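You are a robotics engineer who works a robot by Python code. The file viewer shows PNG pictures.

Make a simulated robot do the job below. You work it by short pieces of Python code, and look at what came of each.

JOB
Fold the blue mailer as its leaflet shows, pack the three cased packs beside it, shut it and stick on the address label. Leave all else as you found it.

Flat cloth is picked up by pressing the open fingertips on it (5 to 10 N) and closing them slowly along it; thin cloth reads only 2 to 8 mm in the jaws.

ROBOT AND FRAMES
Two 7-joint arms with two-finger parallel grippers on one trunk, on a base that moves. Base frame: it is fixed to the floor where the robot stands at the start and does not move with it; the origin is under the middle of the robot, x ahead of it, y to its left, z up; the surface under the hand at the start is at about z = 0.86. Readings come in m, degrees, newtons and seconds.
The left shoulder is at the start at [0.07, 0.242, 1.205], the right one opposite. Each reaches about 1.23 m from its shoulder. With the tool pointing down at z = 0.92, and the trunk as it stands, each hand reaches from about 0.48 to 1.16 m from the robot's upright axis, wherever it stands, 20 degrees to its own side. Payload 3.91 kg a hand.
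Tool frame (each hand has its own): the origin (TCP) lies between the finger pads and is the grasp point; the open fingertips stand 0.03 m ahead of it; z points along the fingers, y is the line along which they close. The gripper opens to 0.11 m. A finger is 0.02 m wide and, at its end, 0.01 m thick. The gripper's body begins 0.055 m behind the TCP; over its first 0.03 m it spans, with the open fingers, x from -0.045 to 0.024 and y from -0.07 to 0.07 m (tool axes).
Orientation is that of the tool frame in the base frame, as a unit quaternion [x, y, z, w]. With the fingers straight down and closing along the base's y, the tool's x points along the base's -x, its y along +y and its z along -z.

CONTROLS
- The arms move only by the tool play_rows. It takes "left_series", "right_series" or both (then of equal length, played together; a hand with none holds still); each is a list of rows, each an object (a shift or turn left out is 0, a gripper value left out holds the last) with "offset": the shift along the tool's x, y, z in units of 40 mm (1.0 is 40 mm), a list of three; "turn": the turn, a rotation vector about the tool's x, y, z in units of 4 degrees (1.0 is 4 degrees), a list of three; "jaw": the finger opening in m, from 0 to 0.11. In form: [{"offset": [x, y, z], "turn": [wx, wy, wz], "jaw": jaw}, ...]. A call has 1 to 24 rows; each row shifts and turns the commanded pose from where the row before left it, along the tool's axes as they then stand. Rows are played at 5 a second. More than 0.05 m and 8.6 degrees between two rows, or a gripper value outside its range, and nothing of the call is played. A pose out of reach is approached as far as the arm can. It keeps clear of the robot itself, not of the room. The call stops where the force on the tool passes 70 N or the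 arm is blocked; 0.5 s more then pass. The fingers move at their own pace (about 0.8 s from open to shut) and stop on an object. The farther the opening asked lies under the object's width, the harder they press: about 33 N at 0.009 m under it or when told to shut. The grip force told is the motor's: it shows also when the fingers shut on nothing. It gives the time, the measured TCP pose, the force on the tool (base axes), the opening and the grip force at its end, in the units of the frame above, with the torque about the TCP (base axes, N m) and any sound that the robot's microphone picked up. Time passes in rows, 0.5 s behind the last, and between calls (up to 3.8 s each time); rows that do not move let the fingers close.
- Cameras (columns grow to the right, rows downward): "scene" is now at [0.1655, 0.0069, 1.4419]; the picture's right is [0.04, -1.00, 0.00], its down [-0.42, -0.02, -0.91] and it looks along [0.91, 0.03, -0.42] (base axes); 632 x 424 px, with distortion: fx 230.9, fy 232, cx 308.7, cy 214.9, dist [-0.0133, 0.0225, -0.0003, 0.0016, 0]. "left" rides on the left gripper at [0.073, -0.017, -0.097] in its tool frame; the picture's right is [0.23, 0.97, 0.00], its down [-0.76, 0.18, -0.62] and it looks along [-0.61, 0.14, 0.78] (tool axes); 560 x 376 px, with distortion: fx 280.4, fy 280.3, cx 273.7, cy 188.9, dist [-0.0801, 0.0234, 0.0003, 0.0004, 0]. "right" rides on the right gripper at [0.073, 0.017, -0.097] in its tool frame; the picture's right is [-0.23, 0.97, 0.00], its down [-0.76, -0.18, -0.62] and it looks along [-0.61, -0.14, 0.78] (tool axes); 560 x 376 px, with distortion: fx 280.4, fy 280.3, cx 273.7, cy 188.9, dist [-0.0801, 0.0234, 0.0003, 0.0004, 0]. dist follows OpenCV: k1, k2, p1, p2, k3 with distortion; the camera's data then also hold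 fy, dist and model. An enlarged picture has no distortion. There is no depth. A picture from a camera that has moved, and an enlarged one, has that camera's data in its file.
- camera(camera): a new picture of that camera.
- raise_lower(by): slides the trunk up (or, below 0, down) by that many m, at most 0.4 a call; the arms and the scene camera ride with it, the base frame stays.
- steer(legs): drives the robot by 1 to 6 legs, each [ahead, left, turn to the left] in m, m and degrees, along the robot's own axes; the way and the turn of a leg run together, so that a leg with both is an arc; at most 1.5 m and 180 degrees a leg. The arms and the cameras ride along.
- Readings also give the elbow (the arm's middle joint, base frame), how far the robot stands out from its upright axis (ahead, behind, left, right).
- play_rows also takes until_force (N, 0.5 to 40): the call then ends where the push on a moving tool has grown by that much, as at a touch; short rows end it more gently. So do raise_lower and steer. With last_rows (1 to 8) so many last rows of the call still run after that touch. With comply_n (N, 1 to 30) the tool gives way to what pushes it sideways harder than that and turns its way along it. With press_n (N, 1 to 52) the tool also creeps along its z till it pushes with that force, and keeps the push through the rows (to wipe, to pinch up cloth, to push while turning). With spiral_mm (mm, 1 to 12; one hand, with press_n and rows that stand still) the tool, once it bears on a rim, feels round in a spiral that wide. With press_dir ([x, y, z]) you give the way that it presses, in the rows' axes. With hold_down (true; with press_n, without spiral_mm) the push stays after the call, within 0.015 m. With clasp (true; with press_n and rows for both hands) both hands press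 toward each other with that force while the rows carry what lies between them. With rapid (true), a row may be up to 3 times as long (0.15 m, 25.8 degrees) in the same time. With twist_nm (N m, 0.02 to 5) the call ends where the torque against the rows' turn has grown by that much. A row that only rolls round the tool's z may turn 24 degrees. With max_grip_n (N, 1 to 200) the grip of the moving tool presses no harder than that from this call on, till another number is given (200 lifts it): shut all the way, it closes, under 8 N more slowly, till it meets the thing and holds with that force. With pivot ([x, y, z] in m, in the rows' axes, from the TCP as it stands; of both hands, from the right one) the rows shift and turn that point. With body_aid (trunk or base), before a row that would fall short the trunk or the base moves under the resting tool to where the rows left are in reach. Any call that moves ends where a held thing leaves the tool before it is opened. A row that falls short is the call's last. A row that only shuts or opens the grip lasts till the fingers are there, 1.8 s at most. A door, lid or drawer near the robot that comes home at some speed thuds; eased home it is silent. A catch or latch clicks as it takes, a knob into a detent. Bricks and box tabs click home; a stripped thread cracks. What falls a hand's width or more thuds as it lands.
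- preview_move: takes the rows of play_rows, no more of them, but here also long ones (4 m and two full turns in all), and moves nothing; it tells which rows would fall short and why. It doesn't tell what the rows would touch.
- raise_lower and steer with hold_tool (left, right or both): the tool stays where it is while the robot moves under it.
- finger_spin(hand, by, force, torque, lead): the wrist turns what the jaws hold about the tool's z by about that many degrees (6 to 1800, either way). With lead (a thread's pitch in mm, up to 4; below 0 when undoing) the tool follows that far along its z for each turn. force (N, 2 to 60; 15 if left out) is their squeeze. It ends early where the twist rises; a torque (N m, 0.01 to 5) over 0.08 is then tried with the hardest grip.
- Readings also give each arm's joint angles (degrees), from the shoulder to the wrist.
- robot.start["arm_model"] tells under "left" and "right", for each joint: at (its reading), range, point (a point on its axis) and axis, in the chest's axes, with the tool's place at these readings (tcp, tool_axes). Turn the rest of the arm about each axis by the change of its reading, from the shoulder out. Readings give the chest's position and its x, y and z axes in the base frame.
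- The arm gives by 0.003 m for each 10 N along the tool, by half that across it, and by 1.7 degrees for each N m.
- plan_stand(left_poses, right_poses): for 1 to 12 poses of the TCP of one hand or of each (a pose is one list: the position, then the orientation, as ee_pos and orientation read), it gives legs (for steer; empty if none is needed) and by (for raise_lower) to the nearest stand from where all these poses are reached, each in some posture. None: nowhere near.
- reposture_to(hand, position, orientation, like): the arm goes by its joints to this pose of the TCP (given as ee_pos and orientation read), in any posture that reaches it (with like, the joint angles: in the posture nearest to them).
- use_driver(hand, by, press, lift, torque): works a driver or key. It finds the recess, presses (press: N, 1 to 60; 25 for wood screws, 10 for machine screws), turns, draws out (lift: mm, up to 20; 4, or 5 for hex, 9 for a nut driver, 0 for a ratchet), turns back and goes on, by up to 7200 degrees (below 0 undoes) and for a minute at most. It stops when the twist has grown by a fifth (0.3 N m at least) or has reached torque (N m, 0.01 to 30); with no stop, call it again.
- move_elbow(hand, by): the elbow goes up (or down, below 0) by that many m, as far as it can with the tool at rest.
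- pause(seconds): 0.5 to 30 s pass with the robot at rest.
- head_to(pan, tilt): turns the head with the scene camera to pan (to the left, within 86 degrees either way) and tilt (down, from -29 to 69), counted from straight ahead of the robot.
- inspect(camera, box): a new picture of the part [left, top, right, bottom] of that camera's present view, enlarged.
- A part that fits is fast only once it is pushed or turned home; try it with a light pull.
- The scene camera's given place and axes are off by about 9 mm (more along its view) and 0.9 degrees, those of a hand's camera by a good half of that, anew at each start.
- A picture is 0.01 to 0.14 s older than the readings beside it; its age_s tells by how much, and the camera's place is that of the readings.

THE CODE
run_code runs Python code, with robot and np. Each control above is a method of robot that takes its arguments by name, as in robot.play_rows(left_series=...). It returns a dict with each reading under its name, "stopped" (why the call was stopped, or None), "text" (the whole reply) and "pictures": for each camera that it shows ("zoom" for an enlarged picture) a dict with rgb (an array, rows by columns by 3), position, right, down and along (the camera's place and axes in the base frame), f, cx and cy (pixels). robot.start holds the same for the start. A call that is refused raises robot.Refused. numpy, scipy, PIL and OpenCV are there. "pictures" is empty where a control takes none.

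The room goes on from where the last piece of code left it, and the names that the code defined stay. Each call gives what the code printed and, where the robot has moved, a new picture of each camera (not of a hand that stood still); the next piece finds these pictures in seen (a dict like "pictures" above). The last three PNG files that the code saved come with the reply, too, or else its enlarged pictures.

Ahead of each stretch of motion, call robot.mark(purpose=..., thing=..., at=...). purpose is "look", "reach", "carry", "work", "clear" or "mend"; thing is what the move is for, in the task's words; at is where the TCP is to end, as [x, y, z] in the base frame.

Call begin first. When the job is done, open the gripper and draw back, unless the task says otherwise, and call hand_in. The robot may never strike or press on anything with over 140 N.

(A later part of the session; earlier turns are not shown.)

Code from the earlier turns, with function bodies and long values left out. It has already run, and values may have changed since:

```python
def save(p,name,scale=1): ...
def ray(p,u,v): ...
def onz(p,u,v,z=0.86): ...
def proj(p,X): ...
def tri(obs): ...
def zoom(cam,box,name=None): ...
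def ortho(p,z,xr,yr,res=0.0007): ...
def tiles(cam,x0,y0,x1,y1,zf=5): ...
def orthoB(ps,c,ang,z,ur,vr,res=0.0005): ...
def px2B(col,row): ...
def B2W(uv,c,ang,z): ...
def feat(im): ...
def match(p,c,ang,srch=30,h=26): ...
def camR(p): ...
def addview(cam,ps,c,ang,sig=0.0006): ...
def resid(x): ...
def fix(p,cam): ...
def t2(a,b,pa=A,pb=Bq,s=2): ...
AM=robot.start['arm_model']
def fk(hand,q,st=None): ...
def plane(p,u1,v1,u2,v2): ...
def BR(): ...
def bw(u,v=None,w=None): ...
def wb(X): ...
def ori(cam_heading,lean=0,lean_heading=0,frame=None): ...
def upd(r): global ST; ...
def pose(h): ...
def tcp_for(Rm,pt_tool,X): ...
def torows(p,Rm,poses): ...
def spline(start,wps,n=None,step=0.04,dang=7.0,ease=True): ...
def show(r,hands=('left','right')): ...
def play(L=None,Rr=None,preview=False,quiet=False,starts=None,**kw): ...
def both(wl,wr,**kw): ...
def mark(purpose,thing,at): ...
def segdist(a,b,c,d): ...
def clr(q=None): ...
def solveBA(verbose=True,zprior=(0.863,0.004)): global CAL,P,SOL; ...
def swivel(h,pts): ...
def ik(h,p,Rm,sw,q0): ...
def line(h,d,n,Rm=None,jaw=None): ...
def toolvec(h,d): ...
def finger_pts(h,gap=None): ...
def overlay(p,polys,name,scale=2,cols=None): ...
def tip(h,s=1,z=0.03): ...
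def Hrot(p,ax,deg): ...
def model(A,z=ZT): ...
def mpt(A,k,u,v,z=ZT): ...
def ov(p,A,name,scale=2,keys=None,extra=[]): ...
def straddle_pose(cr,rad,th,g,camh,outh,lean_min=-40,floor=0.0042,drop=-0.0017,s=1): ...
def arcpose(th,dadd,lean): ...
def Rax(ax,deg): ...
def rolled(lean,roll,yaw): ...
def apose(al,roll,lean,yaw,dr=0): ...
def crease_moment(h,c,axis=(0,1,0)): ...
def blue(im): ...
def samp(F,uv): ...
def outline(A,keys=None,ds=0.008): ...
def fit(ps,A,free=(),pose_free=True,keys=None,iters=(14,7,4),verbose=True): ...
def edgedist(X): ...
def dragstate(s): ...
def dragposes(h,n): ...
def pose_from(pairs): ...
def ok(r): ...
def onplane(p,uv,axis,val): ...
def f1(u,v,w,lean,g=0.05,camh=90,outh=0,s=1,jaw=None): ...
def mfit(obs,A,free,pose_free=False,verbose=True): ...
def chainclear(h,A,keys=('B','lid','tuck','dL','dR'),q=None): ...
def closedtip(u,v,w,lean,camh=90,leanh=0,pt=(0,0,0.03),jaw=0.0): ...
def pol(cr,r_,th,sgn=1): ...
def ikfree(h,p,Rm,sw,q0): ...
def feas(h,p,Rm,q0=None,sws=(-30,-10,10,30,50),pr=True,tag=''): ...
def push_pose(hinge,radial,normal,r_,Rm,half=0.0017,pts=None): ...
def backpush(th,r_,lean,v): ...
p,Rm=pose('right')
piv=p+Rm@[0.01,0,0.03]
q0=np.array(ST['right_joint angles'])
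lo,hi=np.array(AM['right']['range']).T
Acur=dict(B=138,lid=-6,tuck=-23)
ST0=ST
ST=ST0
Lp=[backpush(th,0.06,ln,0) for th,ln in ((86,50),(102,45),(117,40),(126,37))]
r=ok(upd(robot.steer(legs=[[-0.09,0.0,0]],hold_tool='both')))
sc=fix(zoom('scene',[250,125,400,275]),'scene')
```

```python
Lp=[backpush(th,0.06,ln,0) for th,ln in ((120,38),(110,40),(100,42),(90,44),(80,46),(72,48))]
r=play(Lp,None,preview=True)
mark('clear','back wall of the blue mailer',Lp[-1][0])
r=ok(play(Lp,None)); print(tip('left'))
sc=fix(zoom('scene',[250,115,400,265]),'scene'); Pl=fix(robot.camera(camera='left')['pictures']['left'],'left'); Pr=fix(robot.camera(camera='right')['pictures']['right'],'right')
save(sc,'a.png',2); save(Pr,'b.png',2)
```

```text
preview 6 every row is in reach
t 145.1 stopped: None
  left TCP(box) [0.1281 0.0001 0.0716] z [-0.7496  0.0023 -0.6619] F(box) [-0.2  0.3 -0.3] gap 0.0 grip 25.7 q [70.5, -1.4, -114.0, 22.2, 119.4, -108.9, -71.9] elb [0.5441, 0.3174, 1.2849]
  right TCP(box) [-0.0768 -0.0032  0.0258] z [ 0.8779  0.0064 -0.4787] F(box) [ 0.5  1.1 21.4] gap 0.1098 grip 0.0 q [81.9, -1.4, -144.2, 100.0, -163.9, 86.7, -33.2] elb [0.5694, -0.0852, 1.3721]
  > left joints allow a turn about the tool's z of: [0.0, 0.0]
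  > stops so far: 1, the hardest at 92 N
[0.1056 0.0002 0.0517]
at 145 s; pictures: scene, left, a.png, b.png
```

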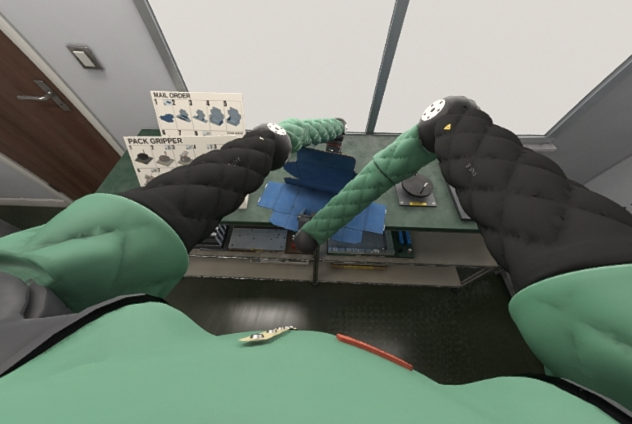

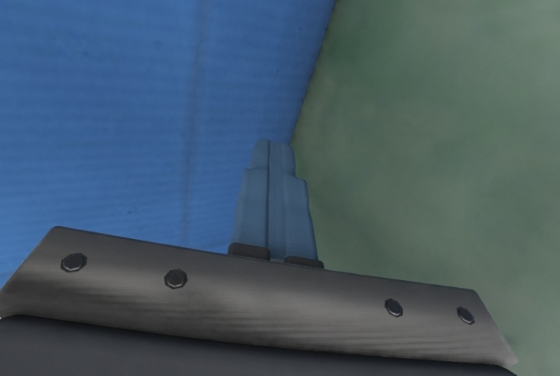

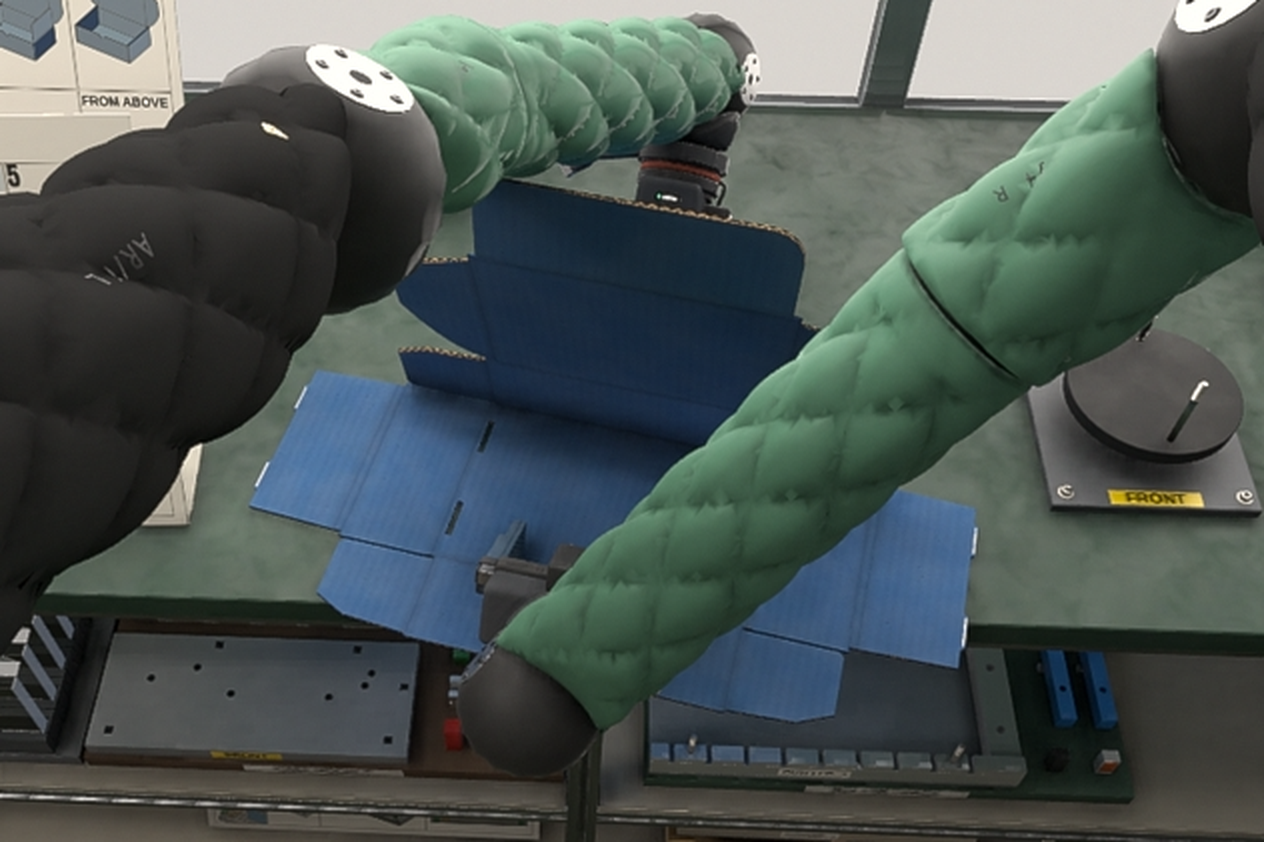

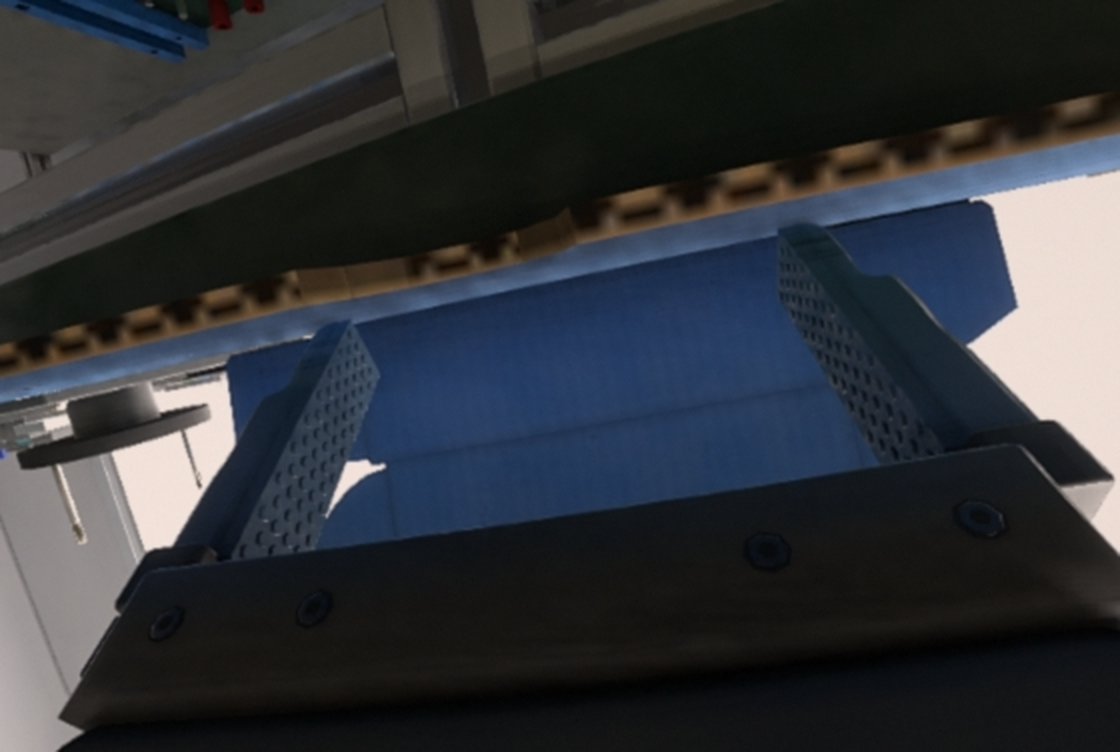

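```python
ANG=fit([sc],dict(B=92,tuck=-20),keys=('F','SL','SR','IL','IR','eFL','eFR'))
ANG=mfit([(sc,'eBL',0.134,0.192,399/2,352/2),(sc,'eBL',0.150,0.118,486/2,357/2),(sc,'dL',0.298,0.1095,467/2,259/2),(sc,'tuck',0.372,-0.085,775/2,229/2),(sc,'lid',0.3065,-0.1095,802/2,319/2),(Pr,'eBL',0.134,0.192,1016/2,305/2,0.0035),(Pr,'lid',0.1525,-0.1095,385/2,463/2,0.0035)],ANG,('B','lid','tuck','eBL'))
ov(sc,ANG,'a.png'); ov(Pl,ANG,'b.png'); print(chainclear('left',ANG), wb(fk('left',ST['left_joint angles'])[0][[3,4,5]]))
```

```text
fit n [84] med mm 0.29 {'c': array([0.705 , 0.1862]), 'a': np.float64(-5.456653488942578), 'z': 0.86} {}
{'B': 102.7, 'lid': 5.0, 'tuck': -18.3, 'eBL': 0.2} [0.705  0.1862] -5.46 res mm [-1.4 -1.8 -0.8  0.2  1.3  1.   1.   0.2 -1.3 -0.9  0.6 -2.1  0.5 -2.8]
[0.044, 0.163] [[-0.1681  0.1113  0.4249]
 [-0.0177  0.0985  0.3607]
 [ 0.2689  0.0018  0.2067]]
at 145 s; pictures: a.png, b.png
```

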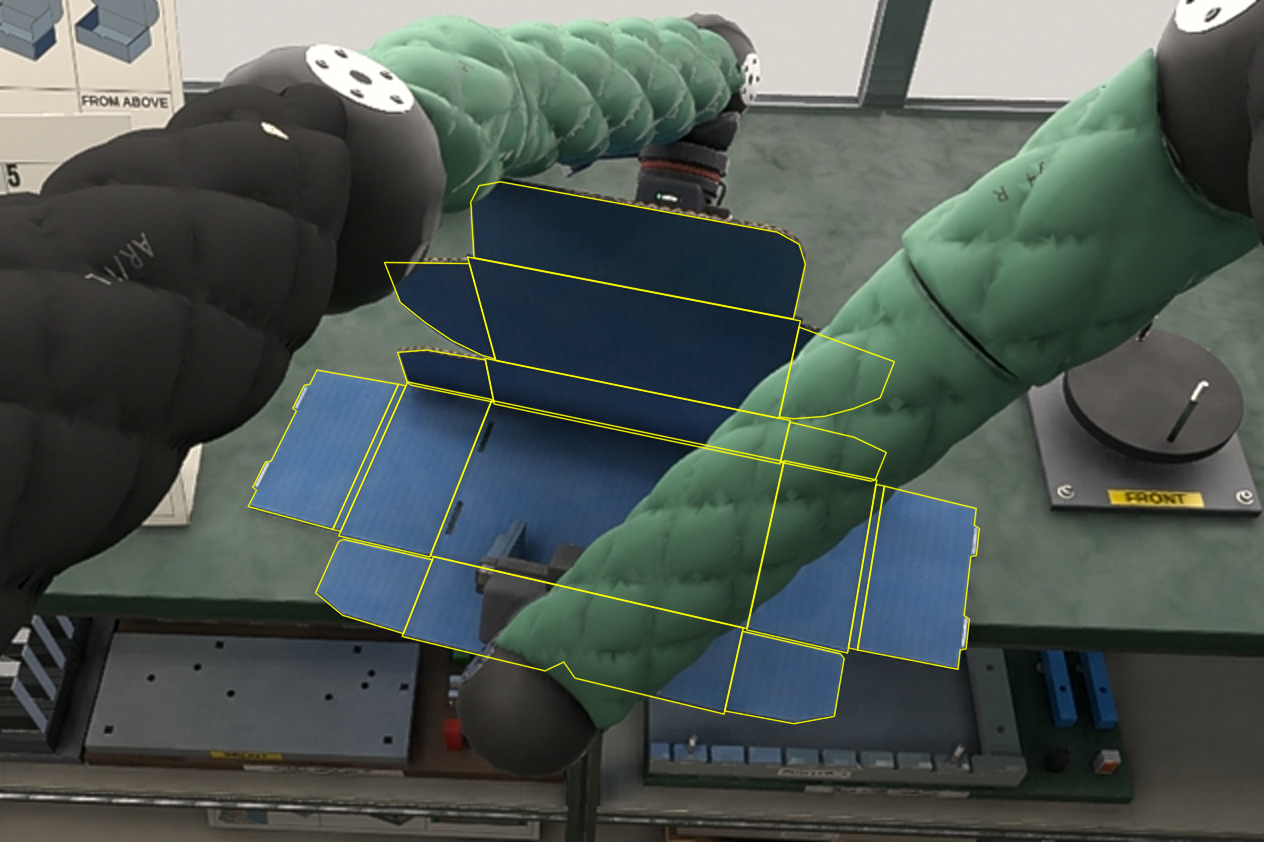

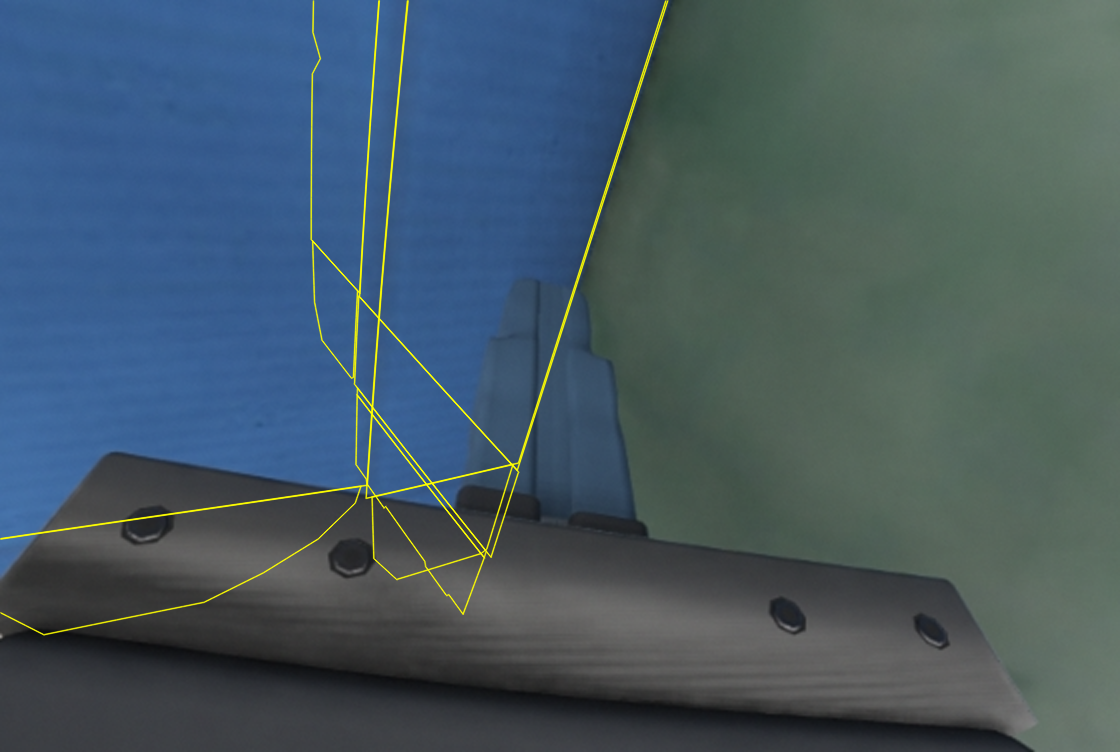

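```python
wl=[closedtip(0.125,0.01,0.13,36,jaw=None),closedtip(0.125,0.03,0.27,16,jaw=None),closedtip(0.06,0.05,0.365,0,jaw=None),closedtip(-0.07,0.06,0.35,-14,jaw=None),closedtip(-0.13,0.07,0.28,-22,jaw=None)]
Lp=spline(pose('left'),wl,step=0.046)
r=play(Lp,None,preview=True); assert 'every row' in r['text']
mark('reach','front wall of the blue mailer',Lp[-1][0])
r=ok(play(Lp,None)); print(clr())
sc=fix(zoom('scene',[250,115,400,265]),'scene'); Pl=fix(robot.camera(camera='left')['pictures']['left'],'left'); Pr=fix(robot.camera(camera='right')['pictures']['right'],'right')
ANG=fit([sc,Pl,Pr],dict(B=95,lid=0,tuck=-18),free=('B','lid','tuck'),iters=(20,12,7,4))
ov(sc,ANG,'a.png'); ov(Pl,ANG,'b.png')
```

```text
preview 15 every row is in reach
t 148.6 stopped: None
  left TCP(box) [-0.1452  0.0691  0.3061] z [ 0.3832  0.0005 -0.9237] F(box) [-0.2 -0.8  0.1] gap 0.0 grip 25.4 q [103.5, 45.3, -123.6, 134.5, 54.6, -65.8, 3.6] elb [0.4334, 0.7235, 1.5507]
  right TCP(box) [-0.0734 -0.0002  0.0264] z [ 0.8778  0.0155 -0.4787] F(box) [-0.1  0.8 21.7] gap 0.1098 grip 0.0 q [82.1, -1.2, -144.2, 100.1, -164.0, 86.5, -33.1] elb [0.5736, -0.0879, 1.3717]
  > left joints allow a turn about the tool's z of: [190.0, -220.0]
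  > stops so far: 1, the hardest at 92 N
[np.float64(0.524), np.float64(0.442), np.float64(0.34)]
fit n [99, 59, 99] med mm 0.53 {'c': array([0.7048, 0.186 ]), 'a': np.float64(-5.414404318962639), 'z': 0.86} {'B': 90.3, 'lid': -9.2, 'tuck': -10.8}
at 149 s; pictures: scene, left, a.png, b.png
```

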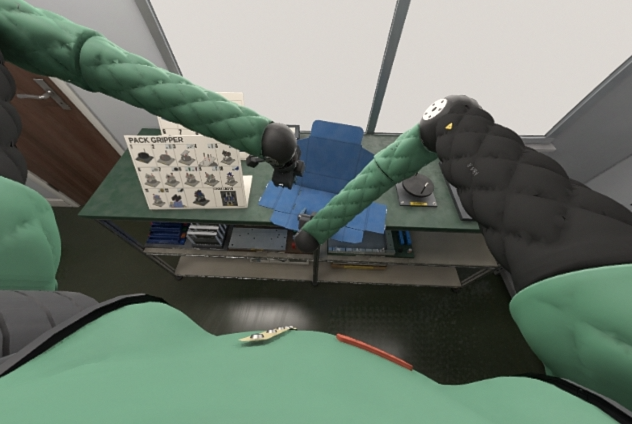

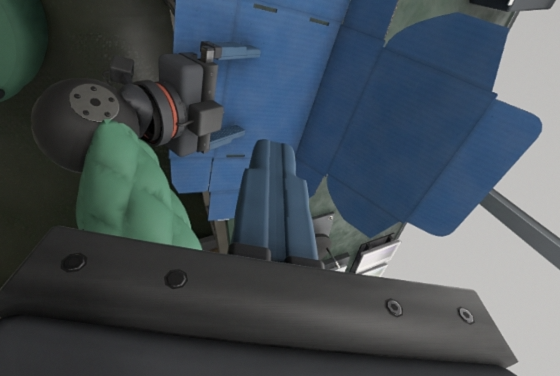

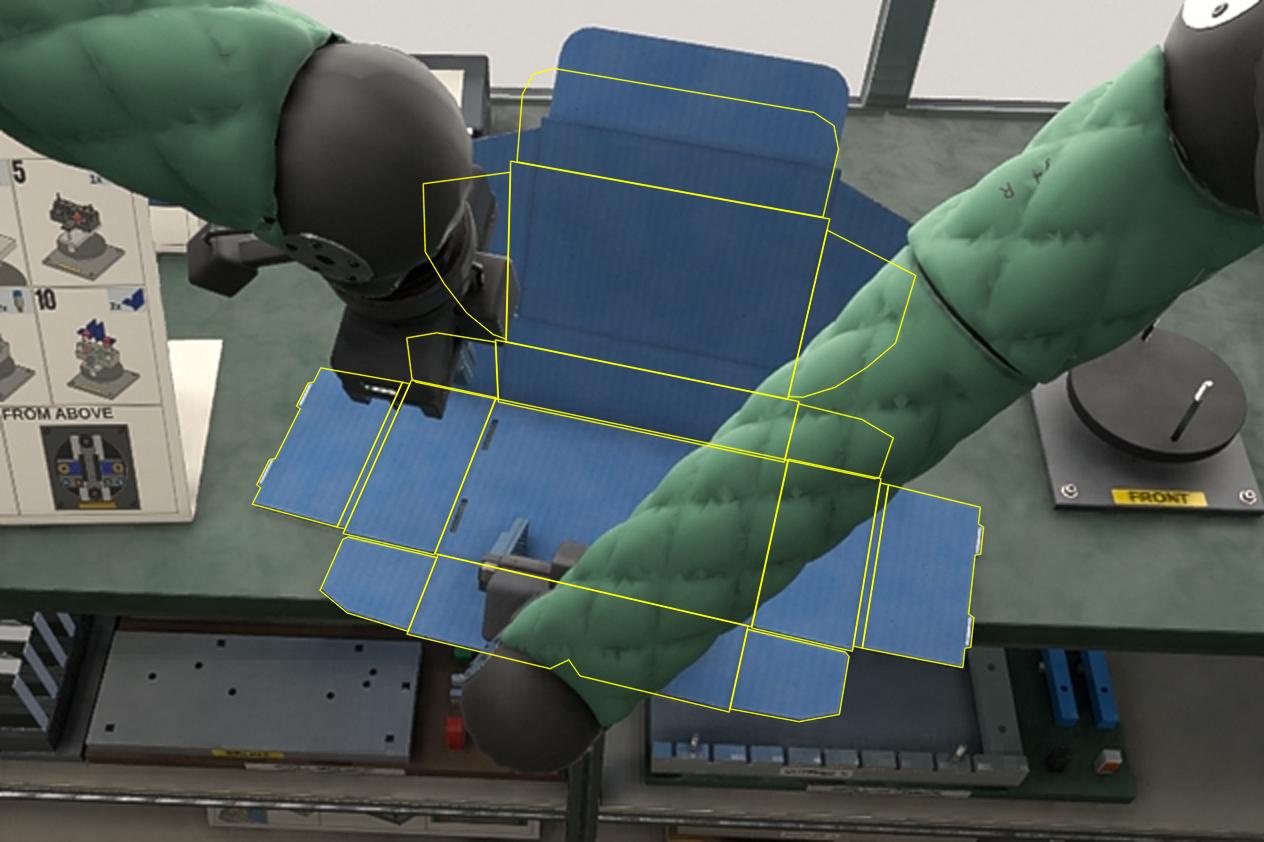

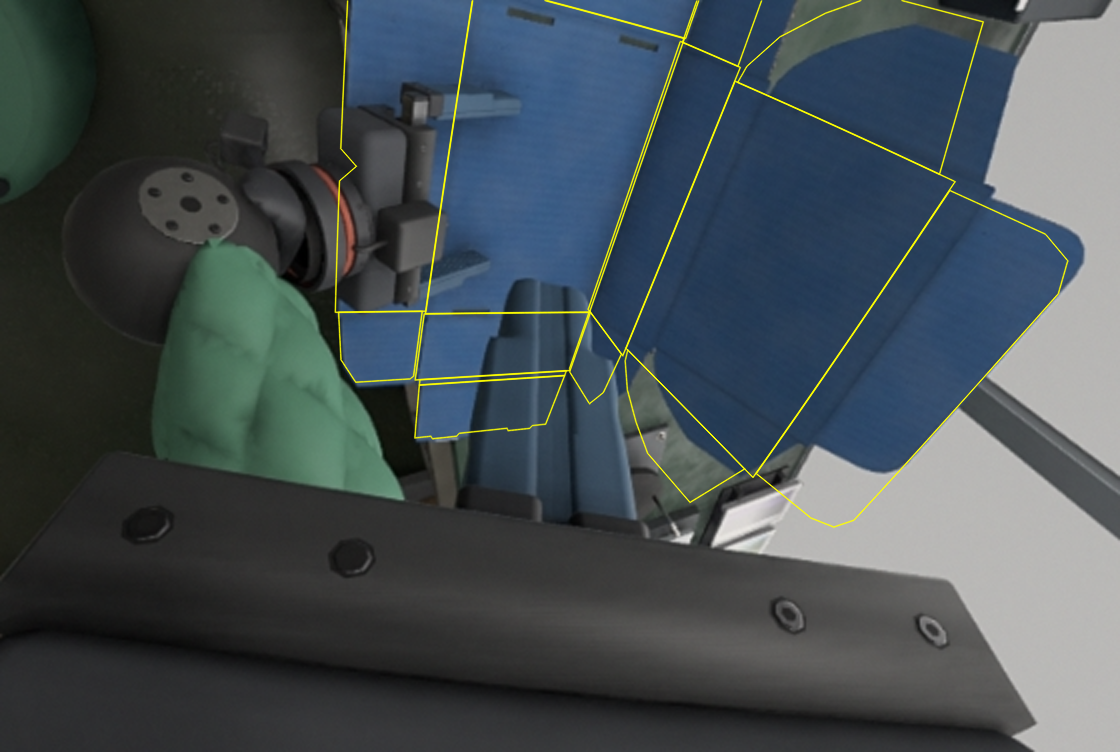

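```python
ANG=mfit([(sc,'lid',0.3065,0.1095,543/2,119/2),(sc,'lid',0.3065,-0.1095,843/2,170/2),(Pl,'lid',0.3065,0.1095,994/2,188/2),(Pl,'lid',0.3065,-0.1095,797/2,444/2),(Pl,'lid',0.1525,0.1095,771/2,88/2),(Pl,'lid',0.1525,-0.1095,652/2,352/2),(sc,'tuck',0.372,0.085,590/2,28/2)],dict(B=65,lid=0,tuck=-18),('B','lid','tuck'))
ANG=fit([sc,Pl,Pr],ANG,free=('B','lid','tuck'),iters=(7,4)); ov(Pl,ANG,'b.png')
```

```text
{'B': 63.8, 'lid': 1.5, 'tuck': -18.8} [0.7048 0.186 ] -5.41 res mm [ -3.2  -0.8  -2.9   0.6  -0.6  -4.9   5.9   0.   -5.9  -1.1   0.3 -10.3  -1.    0.7]
fit n [140, 134, 121] med mm 0.73 {'c': array([0.7052, 0.1855]), 'a': np.float64(-5.54894293436289), 'z': 0.86} {'B': 60.8, 'lid': 4.0, 'tuck': -8.8}
at 149 s; pictures: b.png
```

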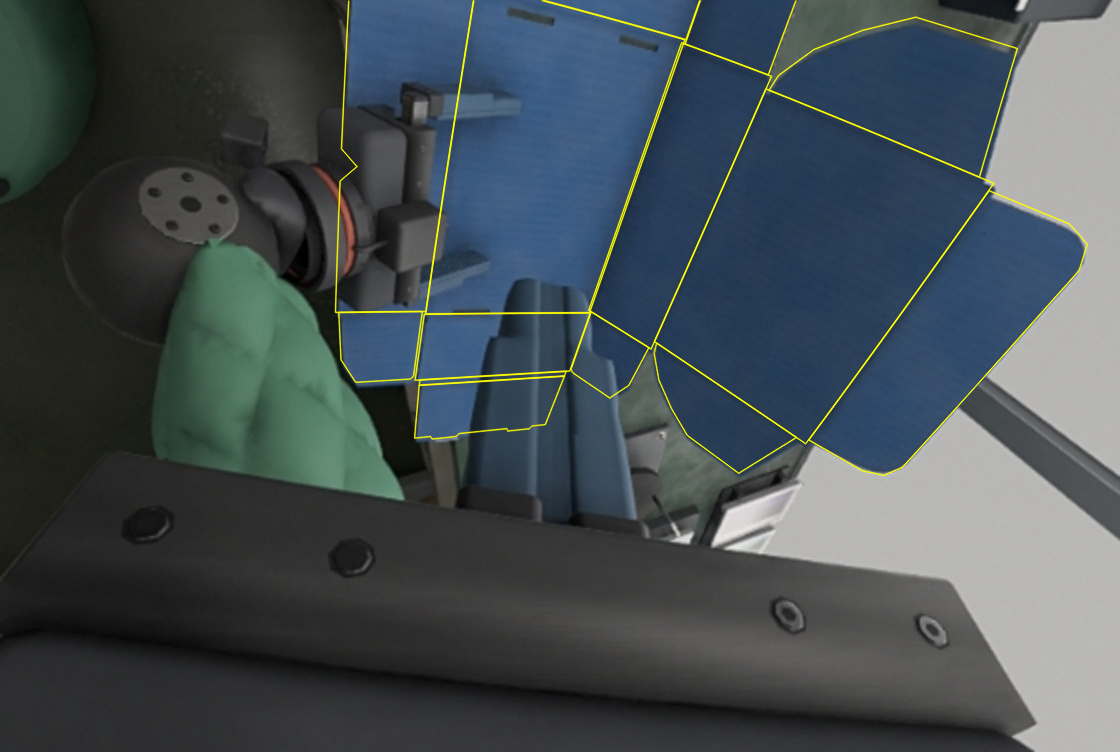

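```python
ANG=dict(B=62,lid=2.5,tuck=-12)
RH=ori(185,13,290); pH=tcp_for(RH,[0,0,0.03],bw(0.025,-0.06,0.014)); p,Rm=pose('right')
Rmid=ori(182,35,190)
wr=[(p+BR()@[0.0,-0.005,0.03],ori(180,55,180),0.0),(tcp_for(Rmid,[0,0,0.03],bw(-0.01,-0.045,0.045)),Rmid,0.0),(pH,RH,0.0)]
Rp=spline(pose('right'),wr,step=0.03)
r=play(None,Rp,preview=True); assert 'every row' in r['text']
mark('reach','floor of the blue mailer (to hold it down)',pH)
r=ok(play(None,Rp,quiet=True))
r=ok(play(None,line('right',[0,0,-0.02],4),until_force=8,quiet=True)); print(tip('right'),r['stopped'])
mark('work','hold down the blue mailer',pose('right')[0])
r=ok(upd(robot.play_rows(right_series=[{'offset':[0,0,0]}]*3,press_n=26,press_dir=toolvec('right',[0,0,-1]),hold_down=True))); show(r)
VF=0.04; print(edgedist(bw(-0.1525,VF,0)))
wl=[closedtip(-0.175,0.05,0.12,-38,jaw=None),closedtip(-0.18,VF,0.01,-45,jaw=None),closedtip(-0.165,VF,-0.018,-45,jaw=None),closedtip(-0.146,VF,-0.026,-45,jaw=None)]
Lp=spline(pose('left'),wl,step=0.04)
r=play(Lp,None,preview=True); assert 'every row' in r['text']
mark('reach','under the front wall of the blue mailer',Lp[-1][0])
r=ok(play(Lp,None)); print(tip('left'))
sc=fix(zoom('scene',[250,150,400,280]),'scene'); fit([sc],ANG,keys=('F','SL','SR','IL','IR','eFL','eFR')); ov(sc,ANG,'a.png')
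```

```text
preview 11 every row is in reach
[ 0.0263 -0.0625  0.0048] stopped in row 2 (right hand): the force on the tool changed by as much as was asked; the commanded pose now lies on the row's line, as far along as the tool got
t 153.0 stopped: None
  left TCP(box) [-0.1466  0.0693  0.3051] z [ 0.3832  0.0006 -0.9237] F(box) [ 0.1  0.7 -0.1] gap 0.0 grip 25.7 q [103.5, 45.6, -123.7, 134.4, 54.6, -65.6, 3.4] elb [0.4331, 0.7286, 1.5536]
  right TCP(box) [ 0.029  -0.0698  0.0325] z [-0.0909  0.2173 -0.9719] F(box) [-4.4 -1.7 26.3] gap 0.0 grip 24.6 q [79.9, 22.1, -120.2, 84.6, -86.0, 45.2, -118.8] elb [0.5453, -0.2923, 1.3718]
  > right joints allow a turn about the tool's z of: [300.0, -50.0]
  > stops so far: 1, the hardest at 92 N
-0.0465346404831671
preview 10 every row is in reach
t 155.5 stopped: None
  left TCP(box) [-0.1674  0.0401 -0.0039] z [ 0.7068  0.001  -0.7074] F(box) [-0.3 -0.7  0.5] gap 0.0 grip 25.6 q [64.4, 37.9, -124.1, 115.9, -5.1, -70.7, 24.1] elb [0.4322, 0.6719, 1.2694]
  right TCP(box) [ 0.0291 -0.0696  0.0325] z [-0.0886  0.2136 -0.9729] F(box) [-4.7 -1.5 24.9] gap 0.0 grip 24.7 q [79.8, 21.8, -120.4, 84.4, -86.3, 45.4, -118.5] elb [0.5427, -0.2917, 1.3717]
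  > left joints allow a turn about the tool's z of: [210.0, -250.0]
  > stops so far: 1, the hardest at 92 N
[-0.1462  0.0401 -0.0251]
fit n [93] med mm 0.32 {'c': array([0.7047, 0.1861]), 'a': np.float64(-5.3534006673839984), 'z': 0.86} {}
at 155 s; pictures: scene, right, left, a.png
```

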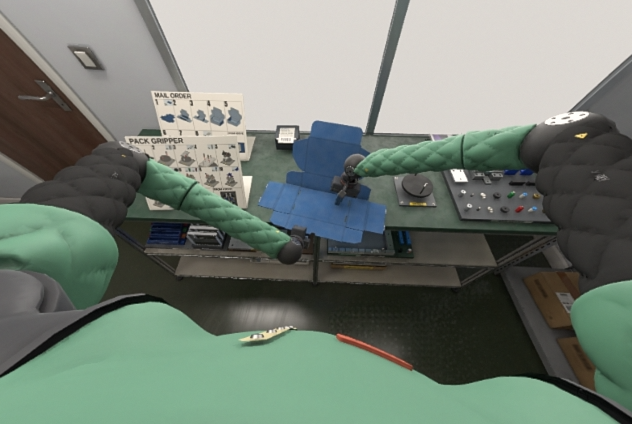

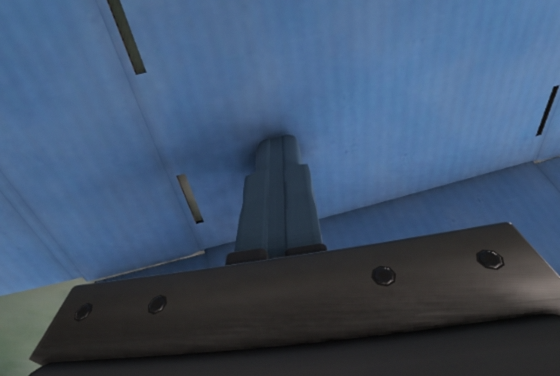

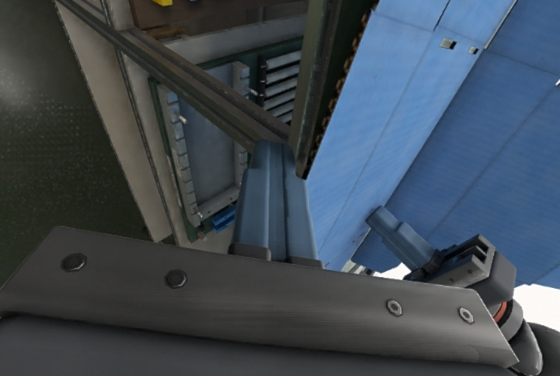

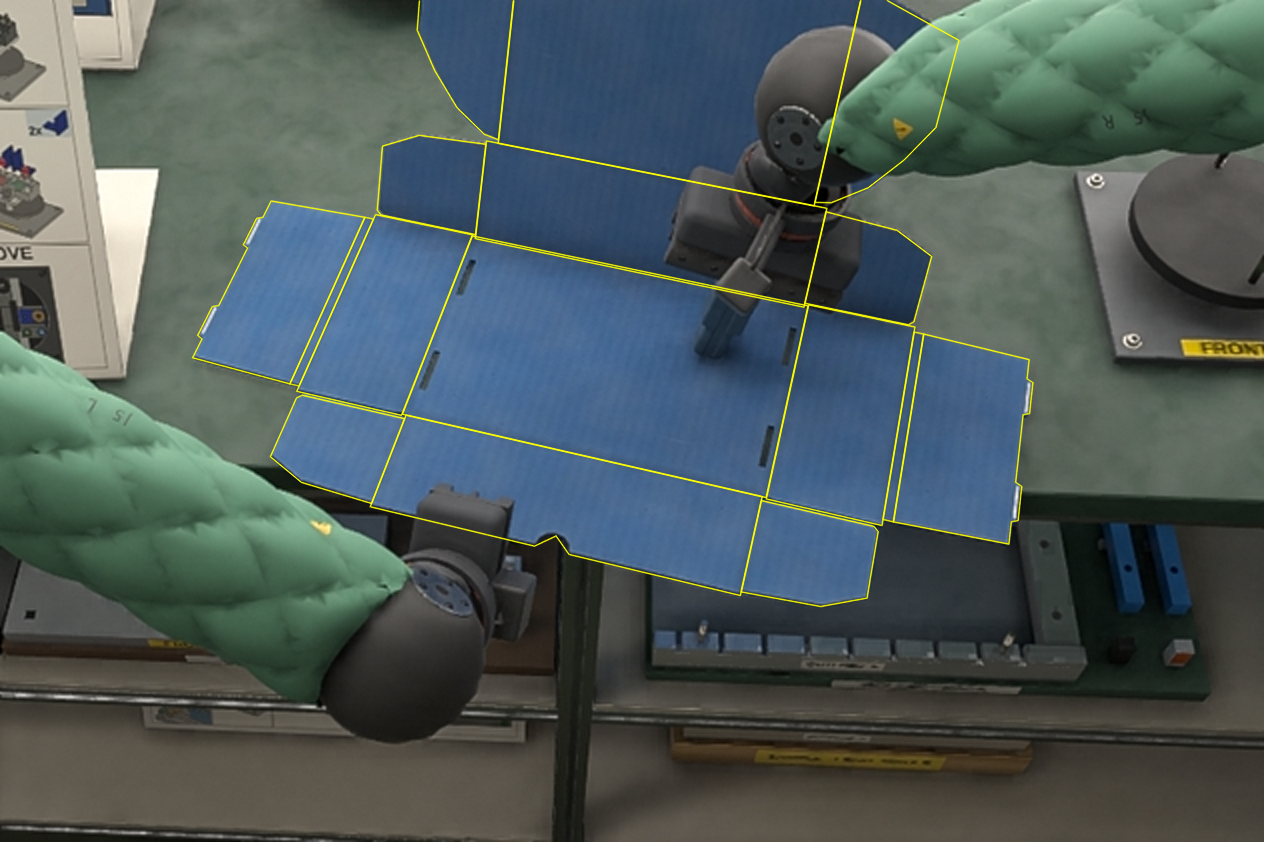

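```python
crF=np.array([-0.0797,0,0.002])
def frontpush(th,r_,lean,v=VF):
    a=np.radians(th); return push_pose([-0.0797,v,0.002],np.array([-np.cos(a),0,np.sin(a)]),np.array([-np.sin(a),0,-np.cos(a)]),r_,ori(90,-lean,0))
Lp=[]
for th in (4,15,28):
    e=mpt(dict(F=th),'F',-0.1525,VF,0.0003); Lp.append(closedtip(e[0]+0.0107,VF,e[2]-0.0247,-45,jaw=None))
Lp+=[frontpush(th,r_,ln) for th,r_,ln in ((45,0.048,45),(62,0.05,45),(80,0.053,44),(98,0.055,42),(115,0.056,38),(131,0.056,34),(145,0.056,30),(155,0.056,27),(160,0.056,26))]
r=play(Lp,None,preview=True); assert 'every row' in r['text']
mark('work','fold the front wall up and past upright',Lp[-1][0])
r=ok(play(Lp+[Lp[-1]]*2,None)); print(tip('left'),crease_moment('left',crF))
Pr1=fix(robot.camera(camera='right')['pictures']['right'],'right'); sc1=fix(zoom('scene',[250,150,400,280]),'scene'); ov(sc1,dict(ANG,F=160),'a.png')
Lp=[frontpush(th,0.056,ln) for th,ln in ((152,28),(138,31),(122,35),(106,38),(92,40),(78,42),(66,43),(58,44))]
mark('clear','front wall of the blue mailer',Lp[-1][0])
r=ok(play(Lp,None)); print(tip('left'))
sc=fix(zoom('scene',[250,150,400,280]),'scene'); ov(sc,dict(ANG,F=80),'b.png'); ov(fix(robot.camera(camera='left')['pictures']['left'],'left'),dict(ANG,F=80),'c.png')
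```

```text
preview 12 every row is in reach
t 158.3 stopped: stopped in row 13 (right hand): the force on the tool passed its limit at 138 N (the readings are from after the stop); the commanded pose is now the measured one
  left TCP(box) [-0.0424  0.0383  0.0615] z [ 0.4578  0.0047 -0.889 ] F(box) [0.1 1.7 6.4] gap 0.0 grip 26.1 q [79.0, 34.9, -121.4, 109.2, 33.3, -57.6, 5.5] elb [0.4856, 0.6485, 1.3677]
  right TCP(box) [ 0.0348 -0.0711  0.0333] z [-0.0834  0.2082 -0.9745] F(box) [ 1.  -0.7  3.7] gap 0.0 grip 0.1 q [80.5, 22.0, -120.5, 85.0, -86.7, 45.7, -117.9] elb [0.5436, -0.2935, 1.3713]
  > left joints allow a turn about the tool's z of: [200.0, -260.0]
  > stops so far: 2, the hardest at 138 N
  > stopped in row 13 (right hand): the force on the tool passed its limit at 138 N (the readings are from after the stop); the commanded pose is now the measured one
Traceback (most recent call last):
  File "code71", line 10, in <module>
    r=ok(play(Lp+[Lp[-1]]*2,None)); print(tip('left'),crease_moment('left',crF))
  File "code49", line 2, in ok
    if r.get('stopped') and 'as much as was asked' not in r['stopped']: raise RuntimeError(r['stopped'])
                                                                        ^^^^^^^^^^^^^^^^^^^^^^^^^^^^^^^^
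RuntimeError: stopped in row 13 (right hand): the force on the tool passed its limit at 138 N (the readings are from after the stop); the commanded pose is now the measured one
at 158 s; hardest force stop 138 N; pictures: scene, right, left
```

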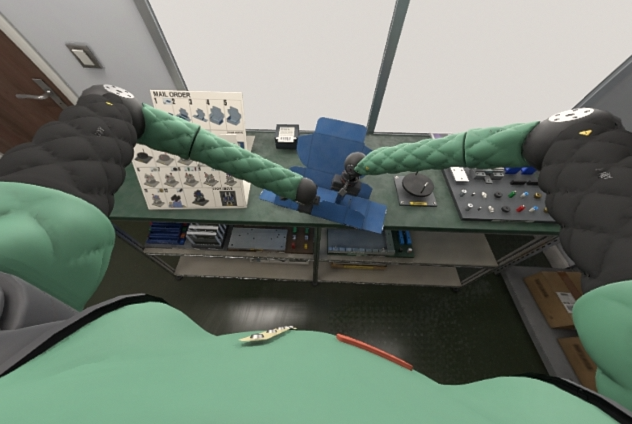

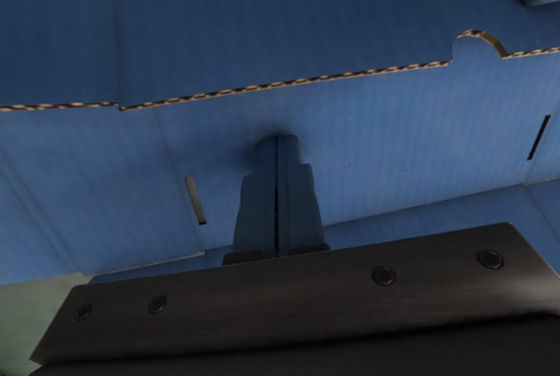

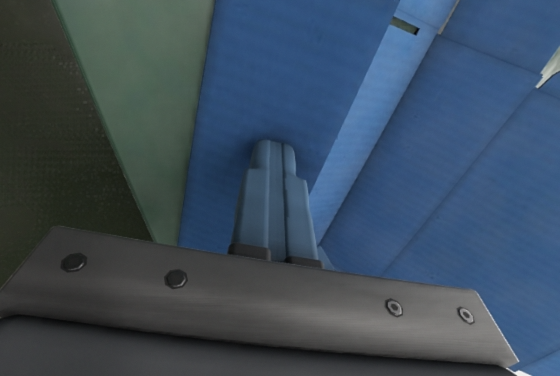

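```python
sc=fix(zoom('scene',[250,115,400,265]),'scene'); Pl=fix(seen['left'],'left'); Pr=fix(seen['right'],'right')
ov(sc,dict(ANG,F=140),'a.png'); print(tip('left'),tip('right')); print(r['text'])
```

```text
[-0.0287  0.0384  0.0348] [ 0.0323 -0.0648  0.0041]
every row is in reach
at 159 s; pictures: a.png
```

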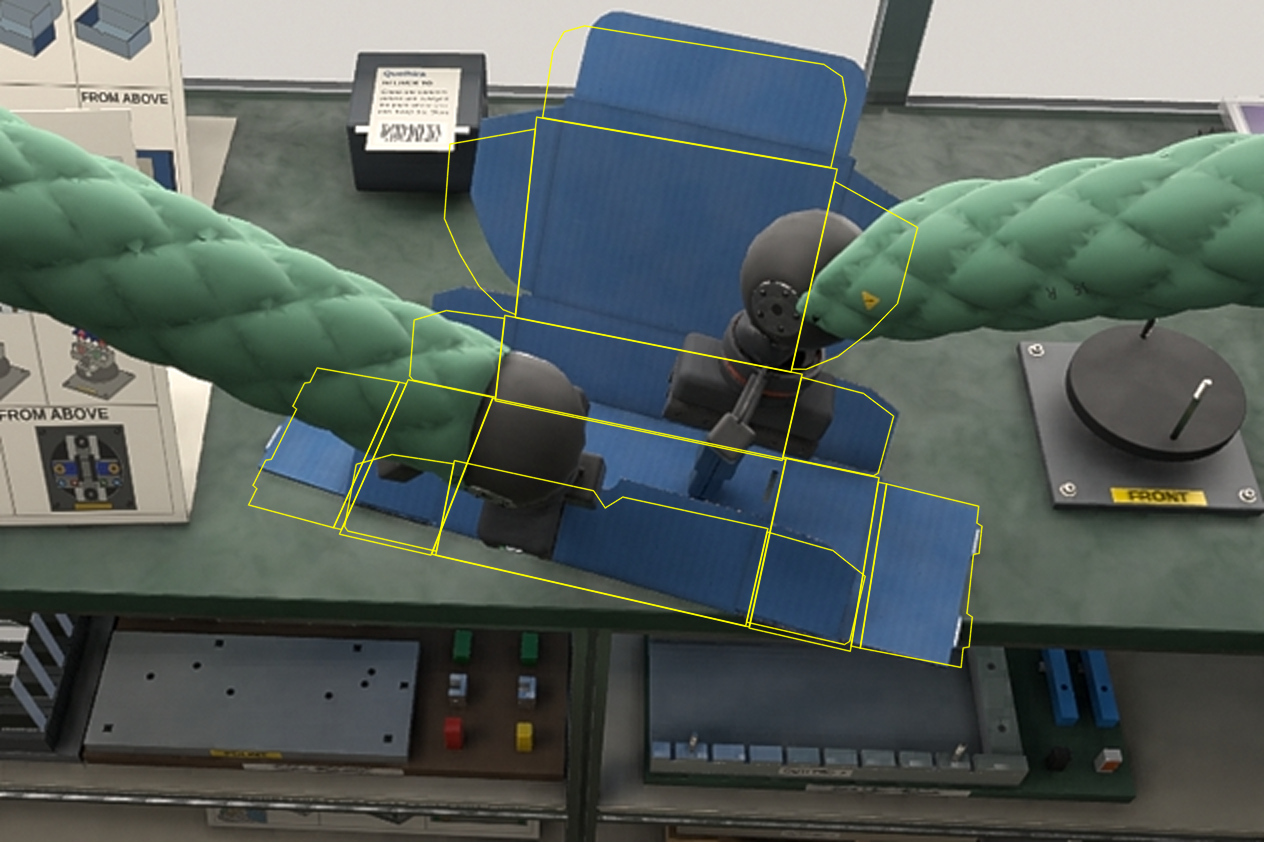

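```python
A=mfit([(sc,'IL',-0.0735,0.271,262/2,469/2),(sc,'IR',-0.0735,-0.271,952/2,662/2),(sc,'IR',0.0735,-0.271,980/2,507/2),(sc,'lid',0.3065,0.1095,566/2,99/2),(sc,'lid',0.3065,-0.1095,855/2,159/2),(Pr,'F',-0.1525,-0.118,121,107),(Pr,'F',-0.1525,-0.011,450,62),(Pr,'base',0.059,-0.1145,201,224,0.0035)],dict(ANG,F=135),('F','B'),pose_free=True)
A=fit([sc,Pl,Pr],A,free=('B','lid','tuck'),iters=(7,4))
ov(sc,A,'a.png'); ov(Pr,A,'b.png'); ov(Pl,A,'c.png'); print(tip('left'),tip('right'))
```

```text
{'F': 136.7, 'B': 58.2} [0.7224 0.1857] -9.1 res mm [-2.5 -0.3 -1.5  2.3  0.9  0.3 -1.  -2.9 -0.2 -1.1 -2.3  1.  -1.5 -0.9  0.2  2.1]
fit n [216, 61, 11] med mm 0.38 {'c': array([0.7215, 0.188 ]), 'a': np.float64(-9.352187596773097), 'z': 0.86} {'B': 59.5, 'lid': -4.1, 'tuck': -11.8}
[-0.0475  0.0318  0.0348] [ 0.0205 -0.067   0.0041]
at 159 s; pictures: a.png, b.png, c.png
```

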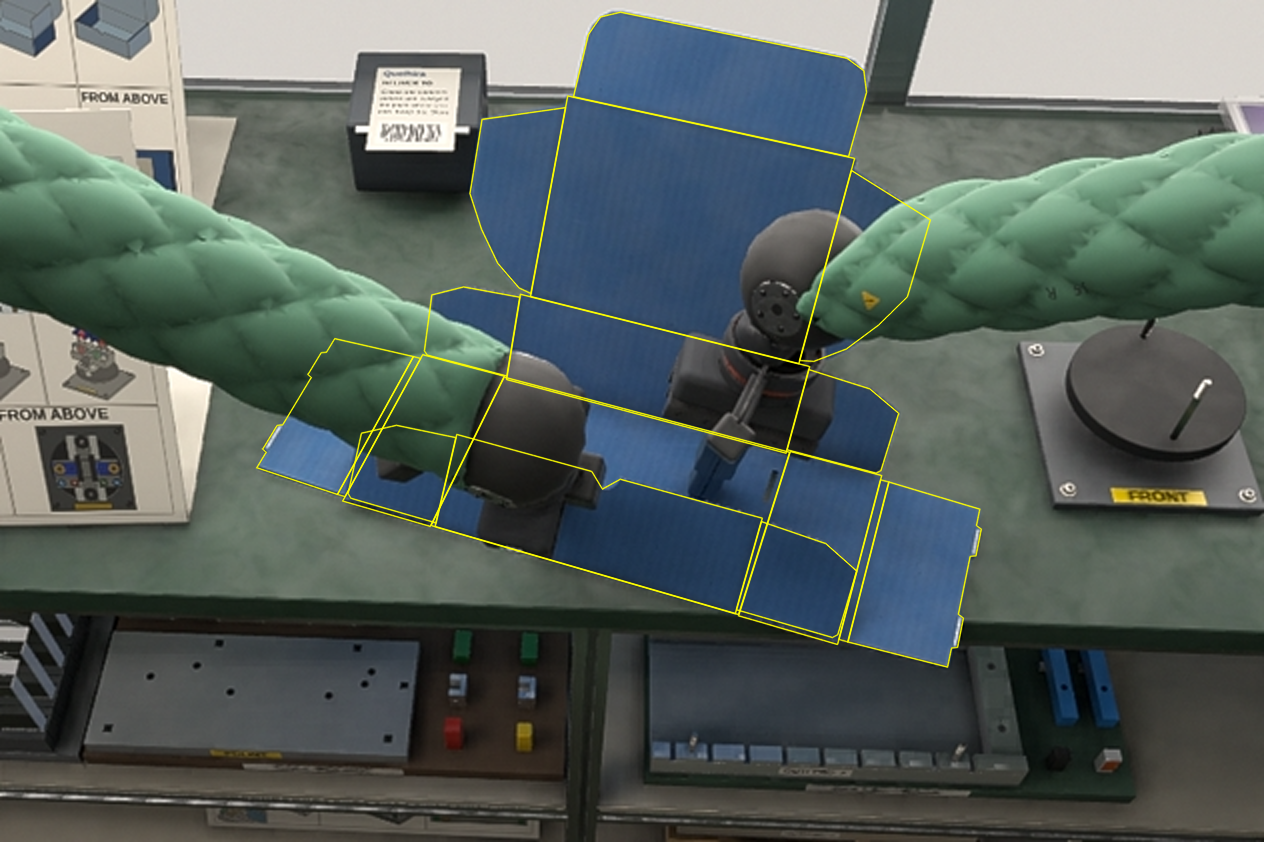

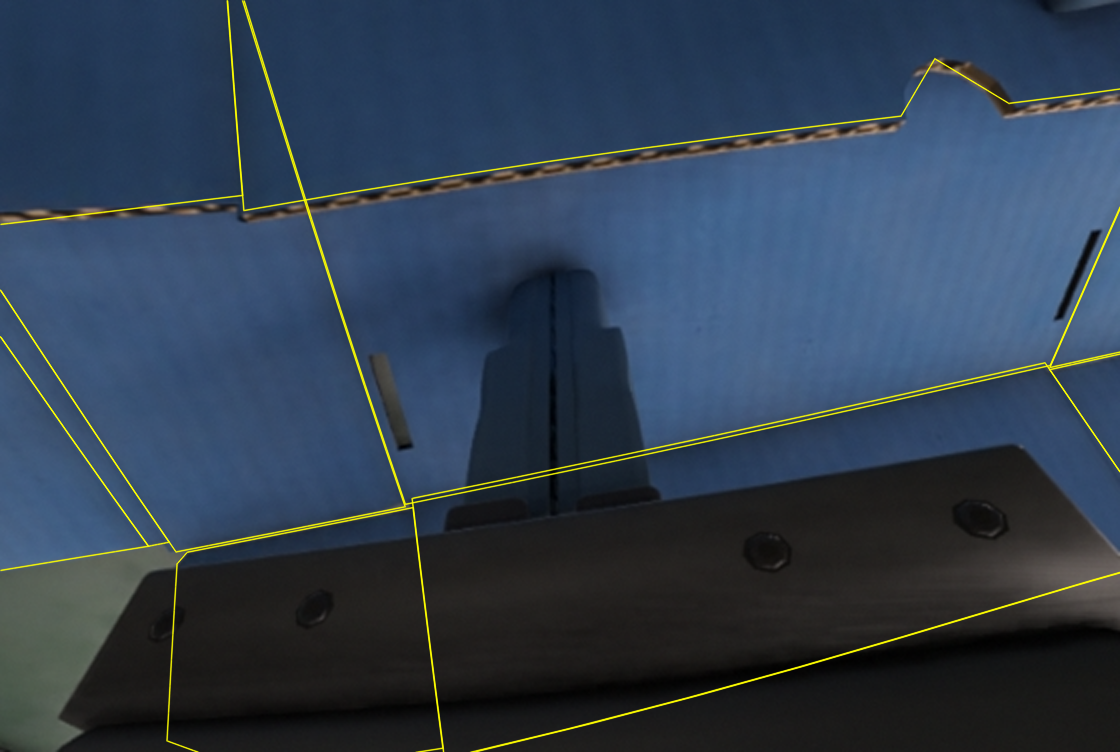

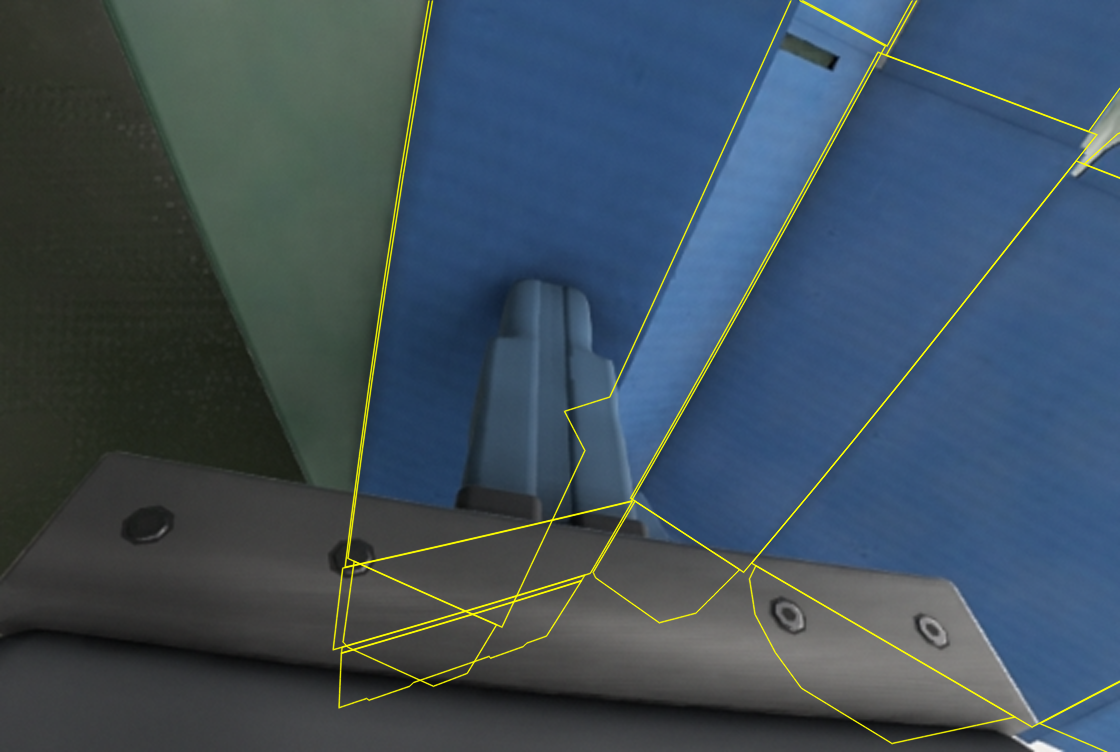

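```python
ANG=dict(A)
mark('mend','hold down the blue mailer',pose('right')[0])
r=ok(upd(robot.play_rows(right_series=[{'offset':[0,0,0]}]*2,press_n=10,press_dir=toolvec('right',[0,0,-1]),hold_down=True)))
VF=0.032
Lp=[frontpush(th,r_,ln,VF) for th,r_,ln in ((132,0.048,28),(122,0.05,30),(110,0.052,33),(98,0.054,36),(86,0.055,39),(74,0.056,42),(62,0.056,44),(54,0.056,45))]
mark('clear','front wall of the blue mailer',Lp[-1][0])
r=ok(play(Lp,None)); print(tip('left'))
sc=fix(zoom('scene',[250,135,400,265]),'scene'); Pl=fix(robot.camera(camera='left')['pictures']['left'],'left'); Pr=fix(robot.camera(camera='right')['pictures']['right'],'right')
ov(sc,dict(ANG,F=75),'a.png'); ov(Pl,dict(ANG,F=75),'b.png')
```

```text
t 161.7 stopped: None
  left TCP(box) [-0.1391  0.0345  0.0571] z [ 0.7005 -0.0036 -0.7137] F(box) [ 0.7  0.2 -0.8] gap 0.0 grip 25.3 q [70.6, 40.7, -122.1, 118.5, 0.8, -65.3, 16.6] elb [0.4375, 0.693, 1.3144]
  right TCP(box) [ 0.0237 -0.0747  0.033 ] z [-0.0921  0.2048 -0.9745] F(box) [ 0.3 -1.   8.9] gap 0.0 grip 0.0 q [80.2, 21.9, -120.5, 84.6, -86.9, 45.5, -118.1] elb [0.5439, -0.2923, 1.3738]
  > left joints allow a turn about the tool's z of: [210.0, -260.0]
  > stops so far: 2, the hardest at 138 N
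[-0.1181  0.0344  0.0357]
at 162 s; pictures: scene, left, a.png, b.png
```

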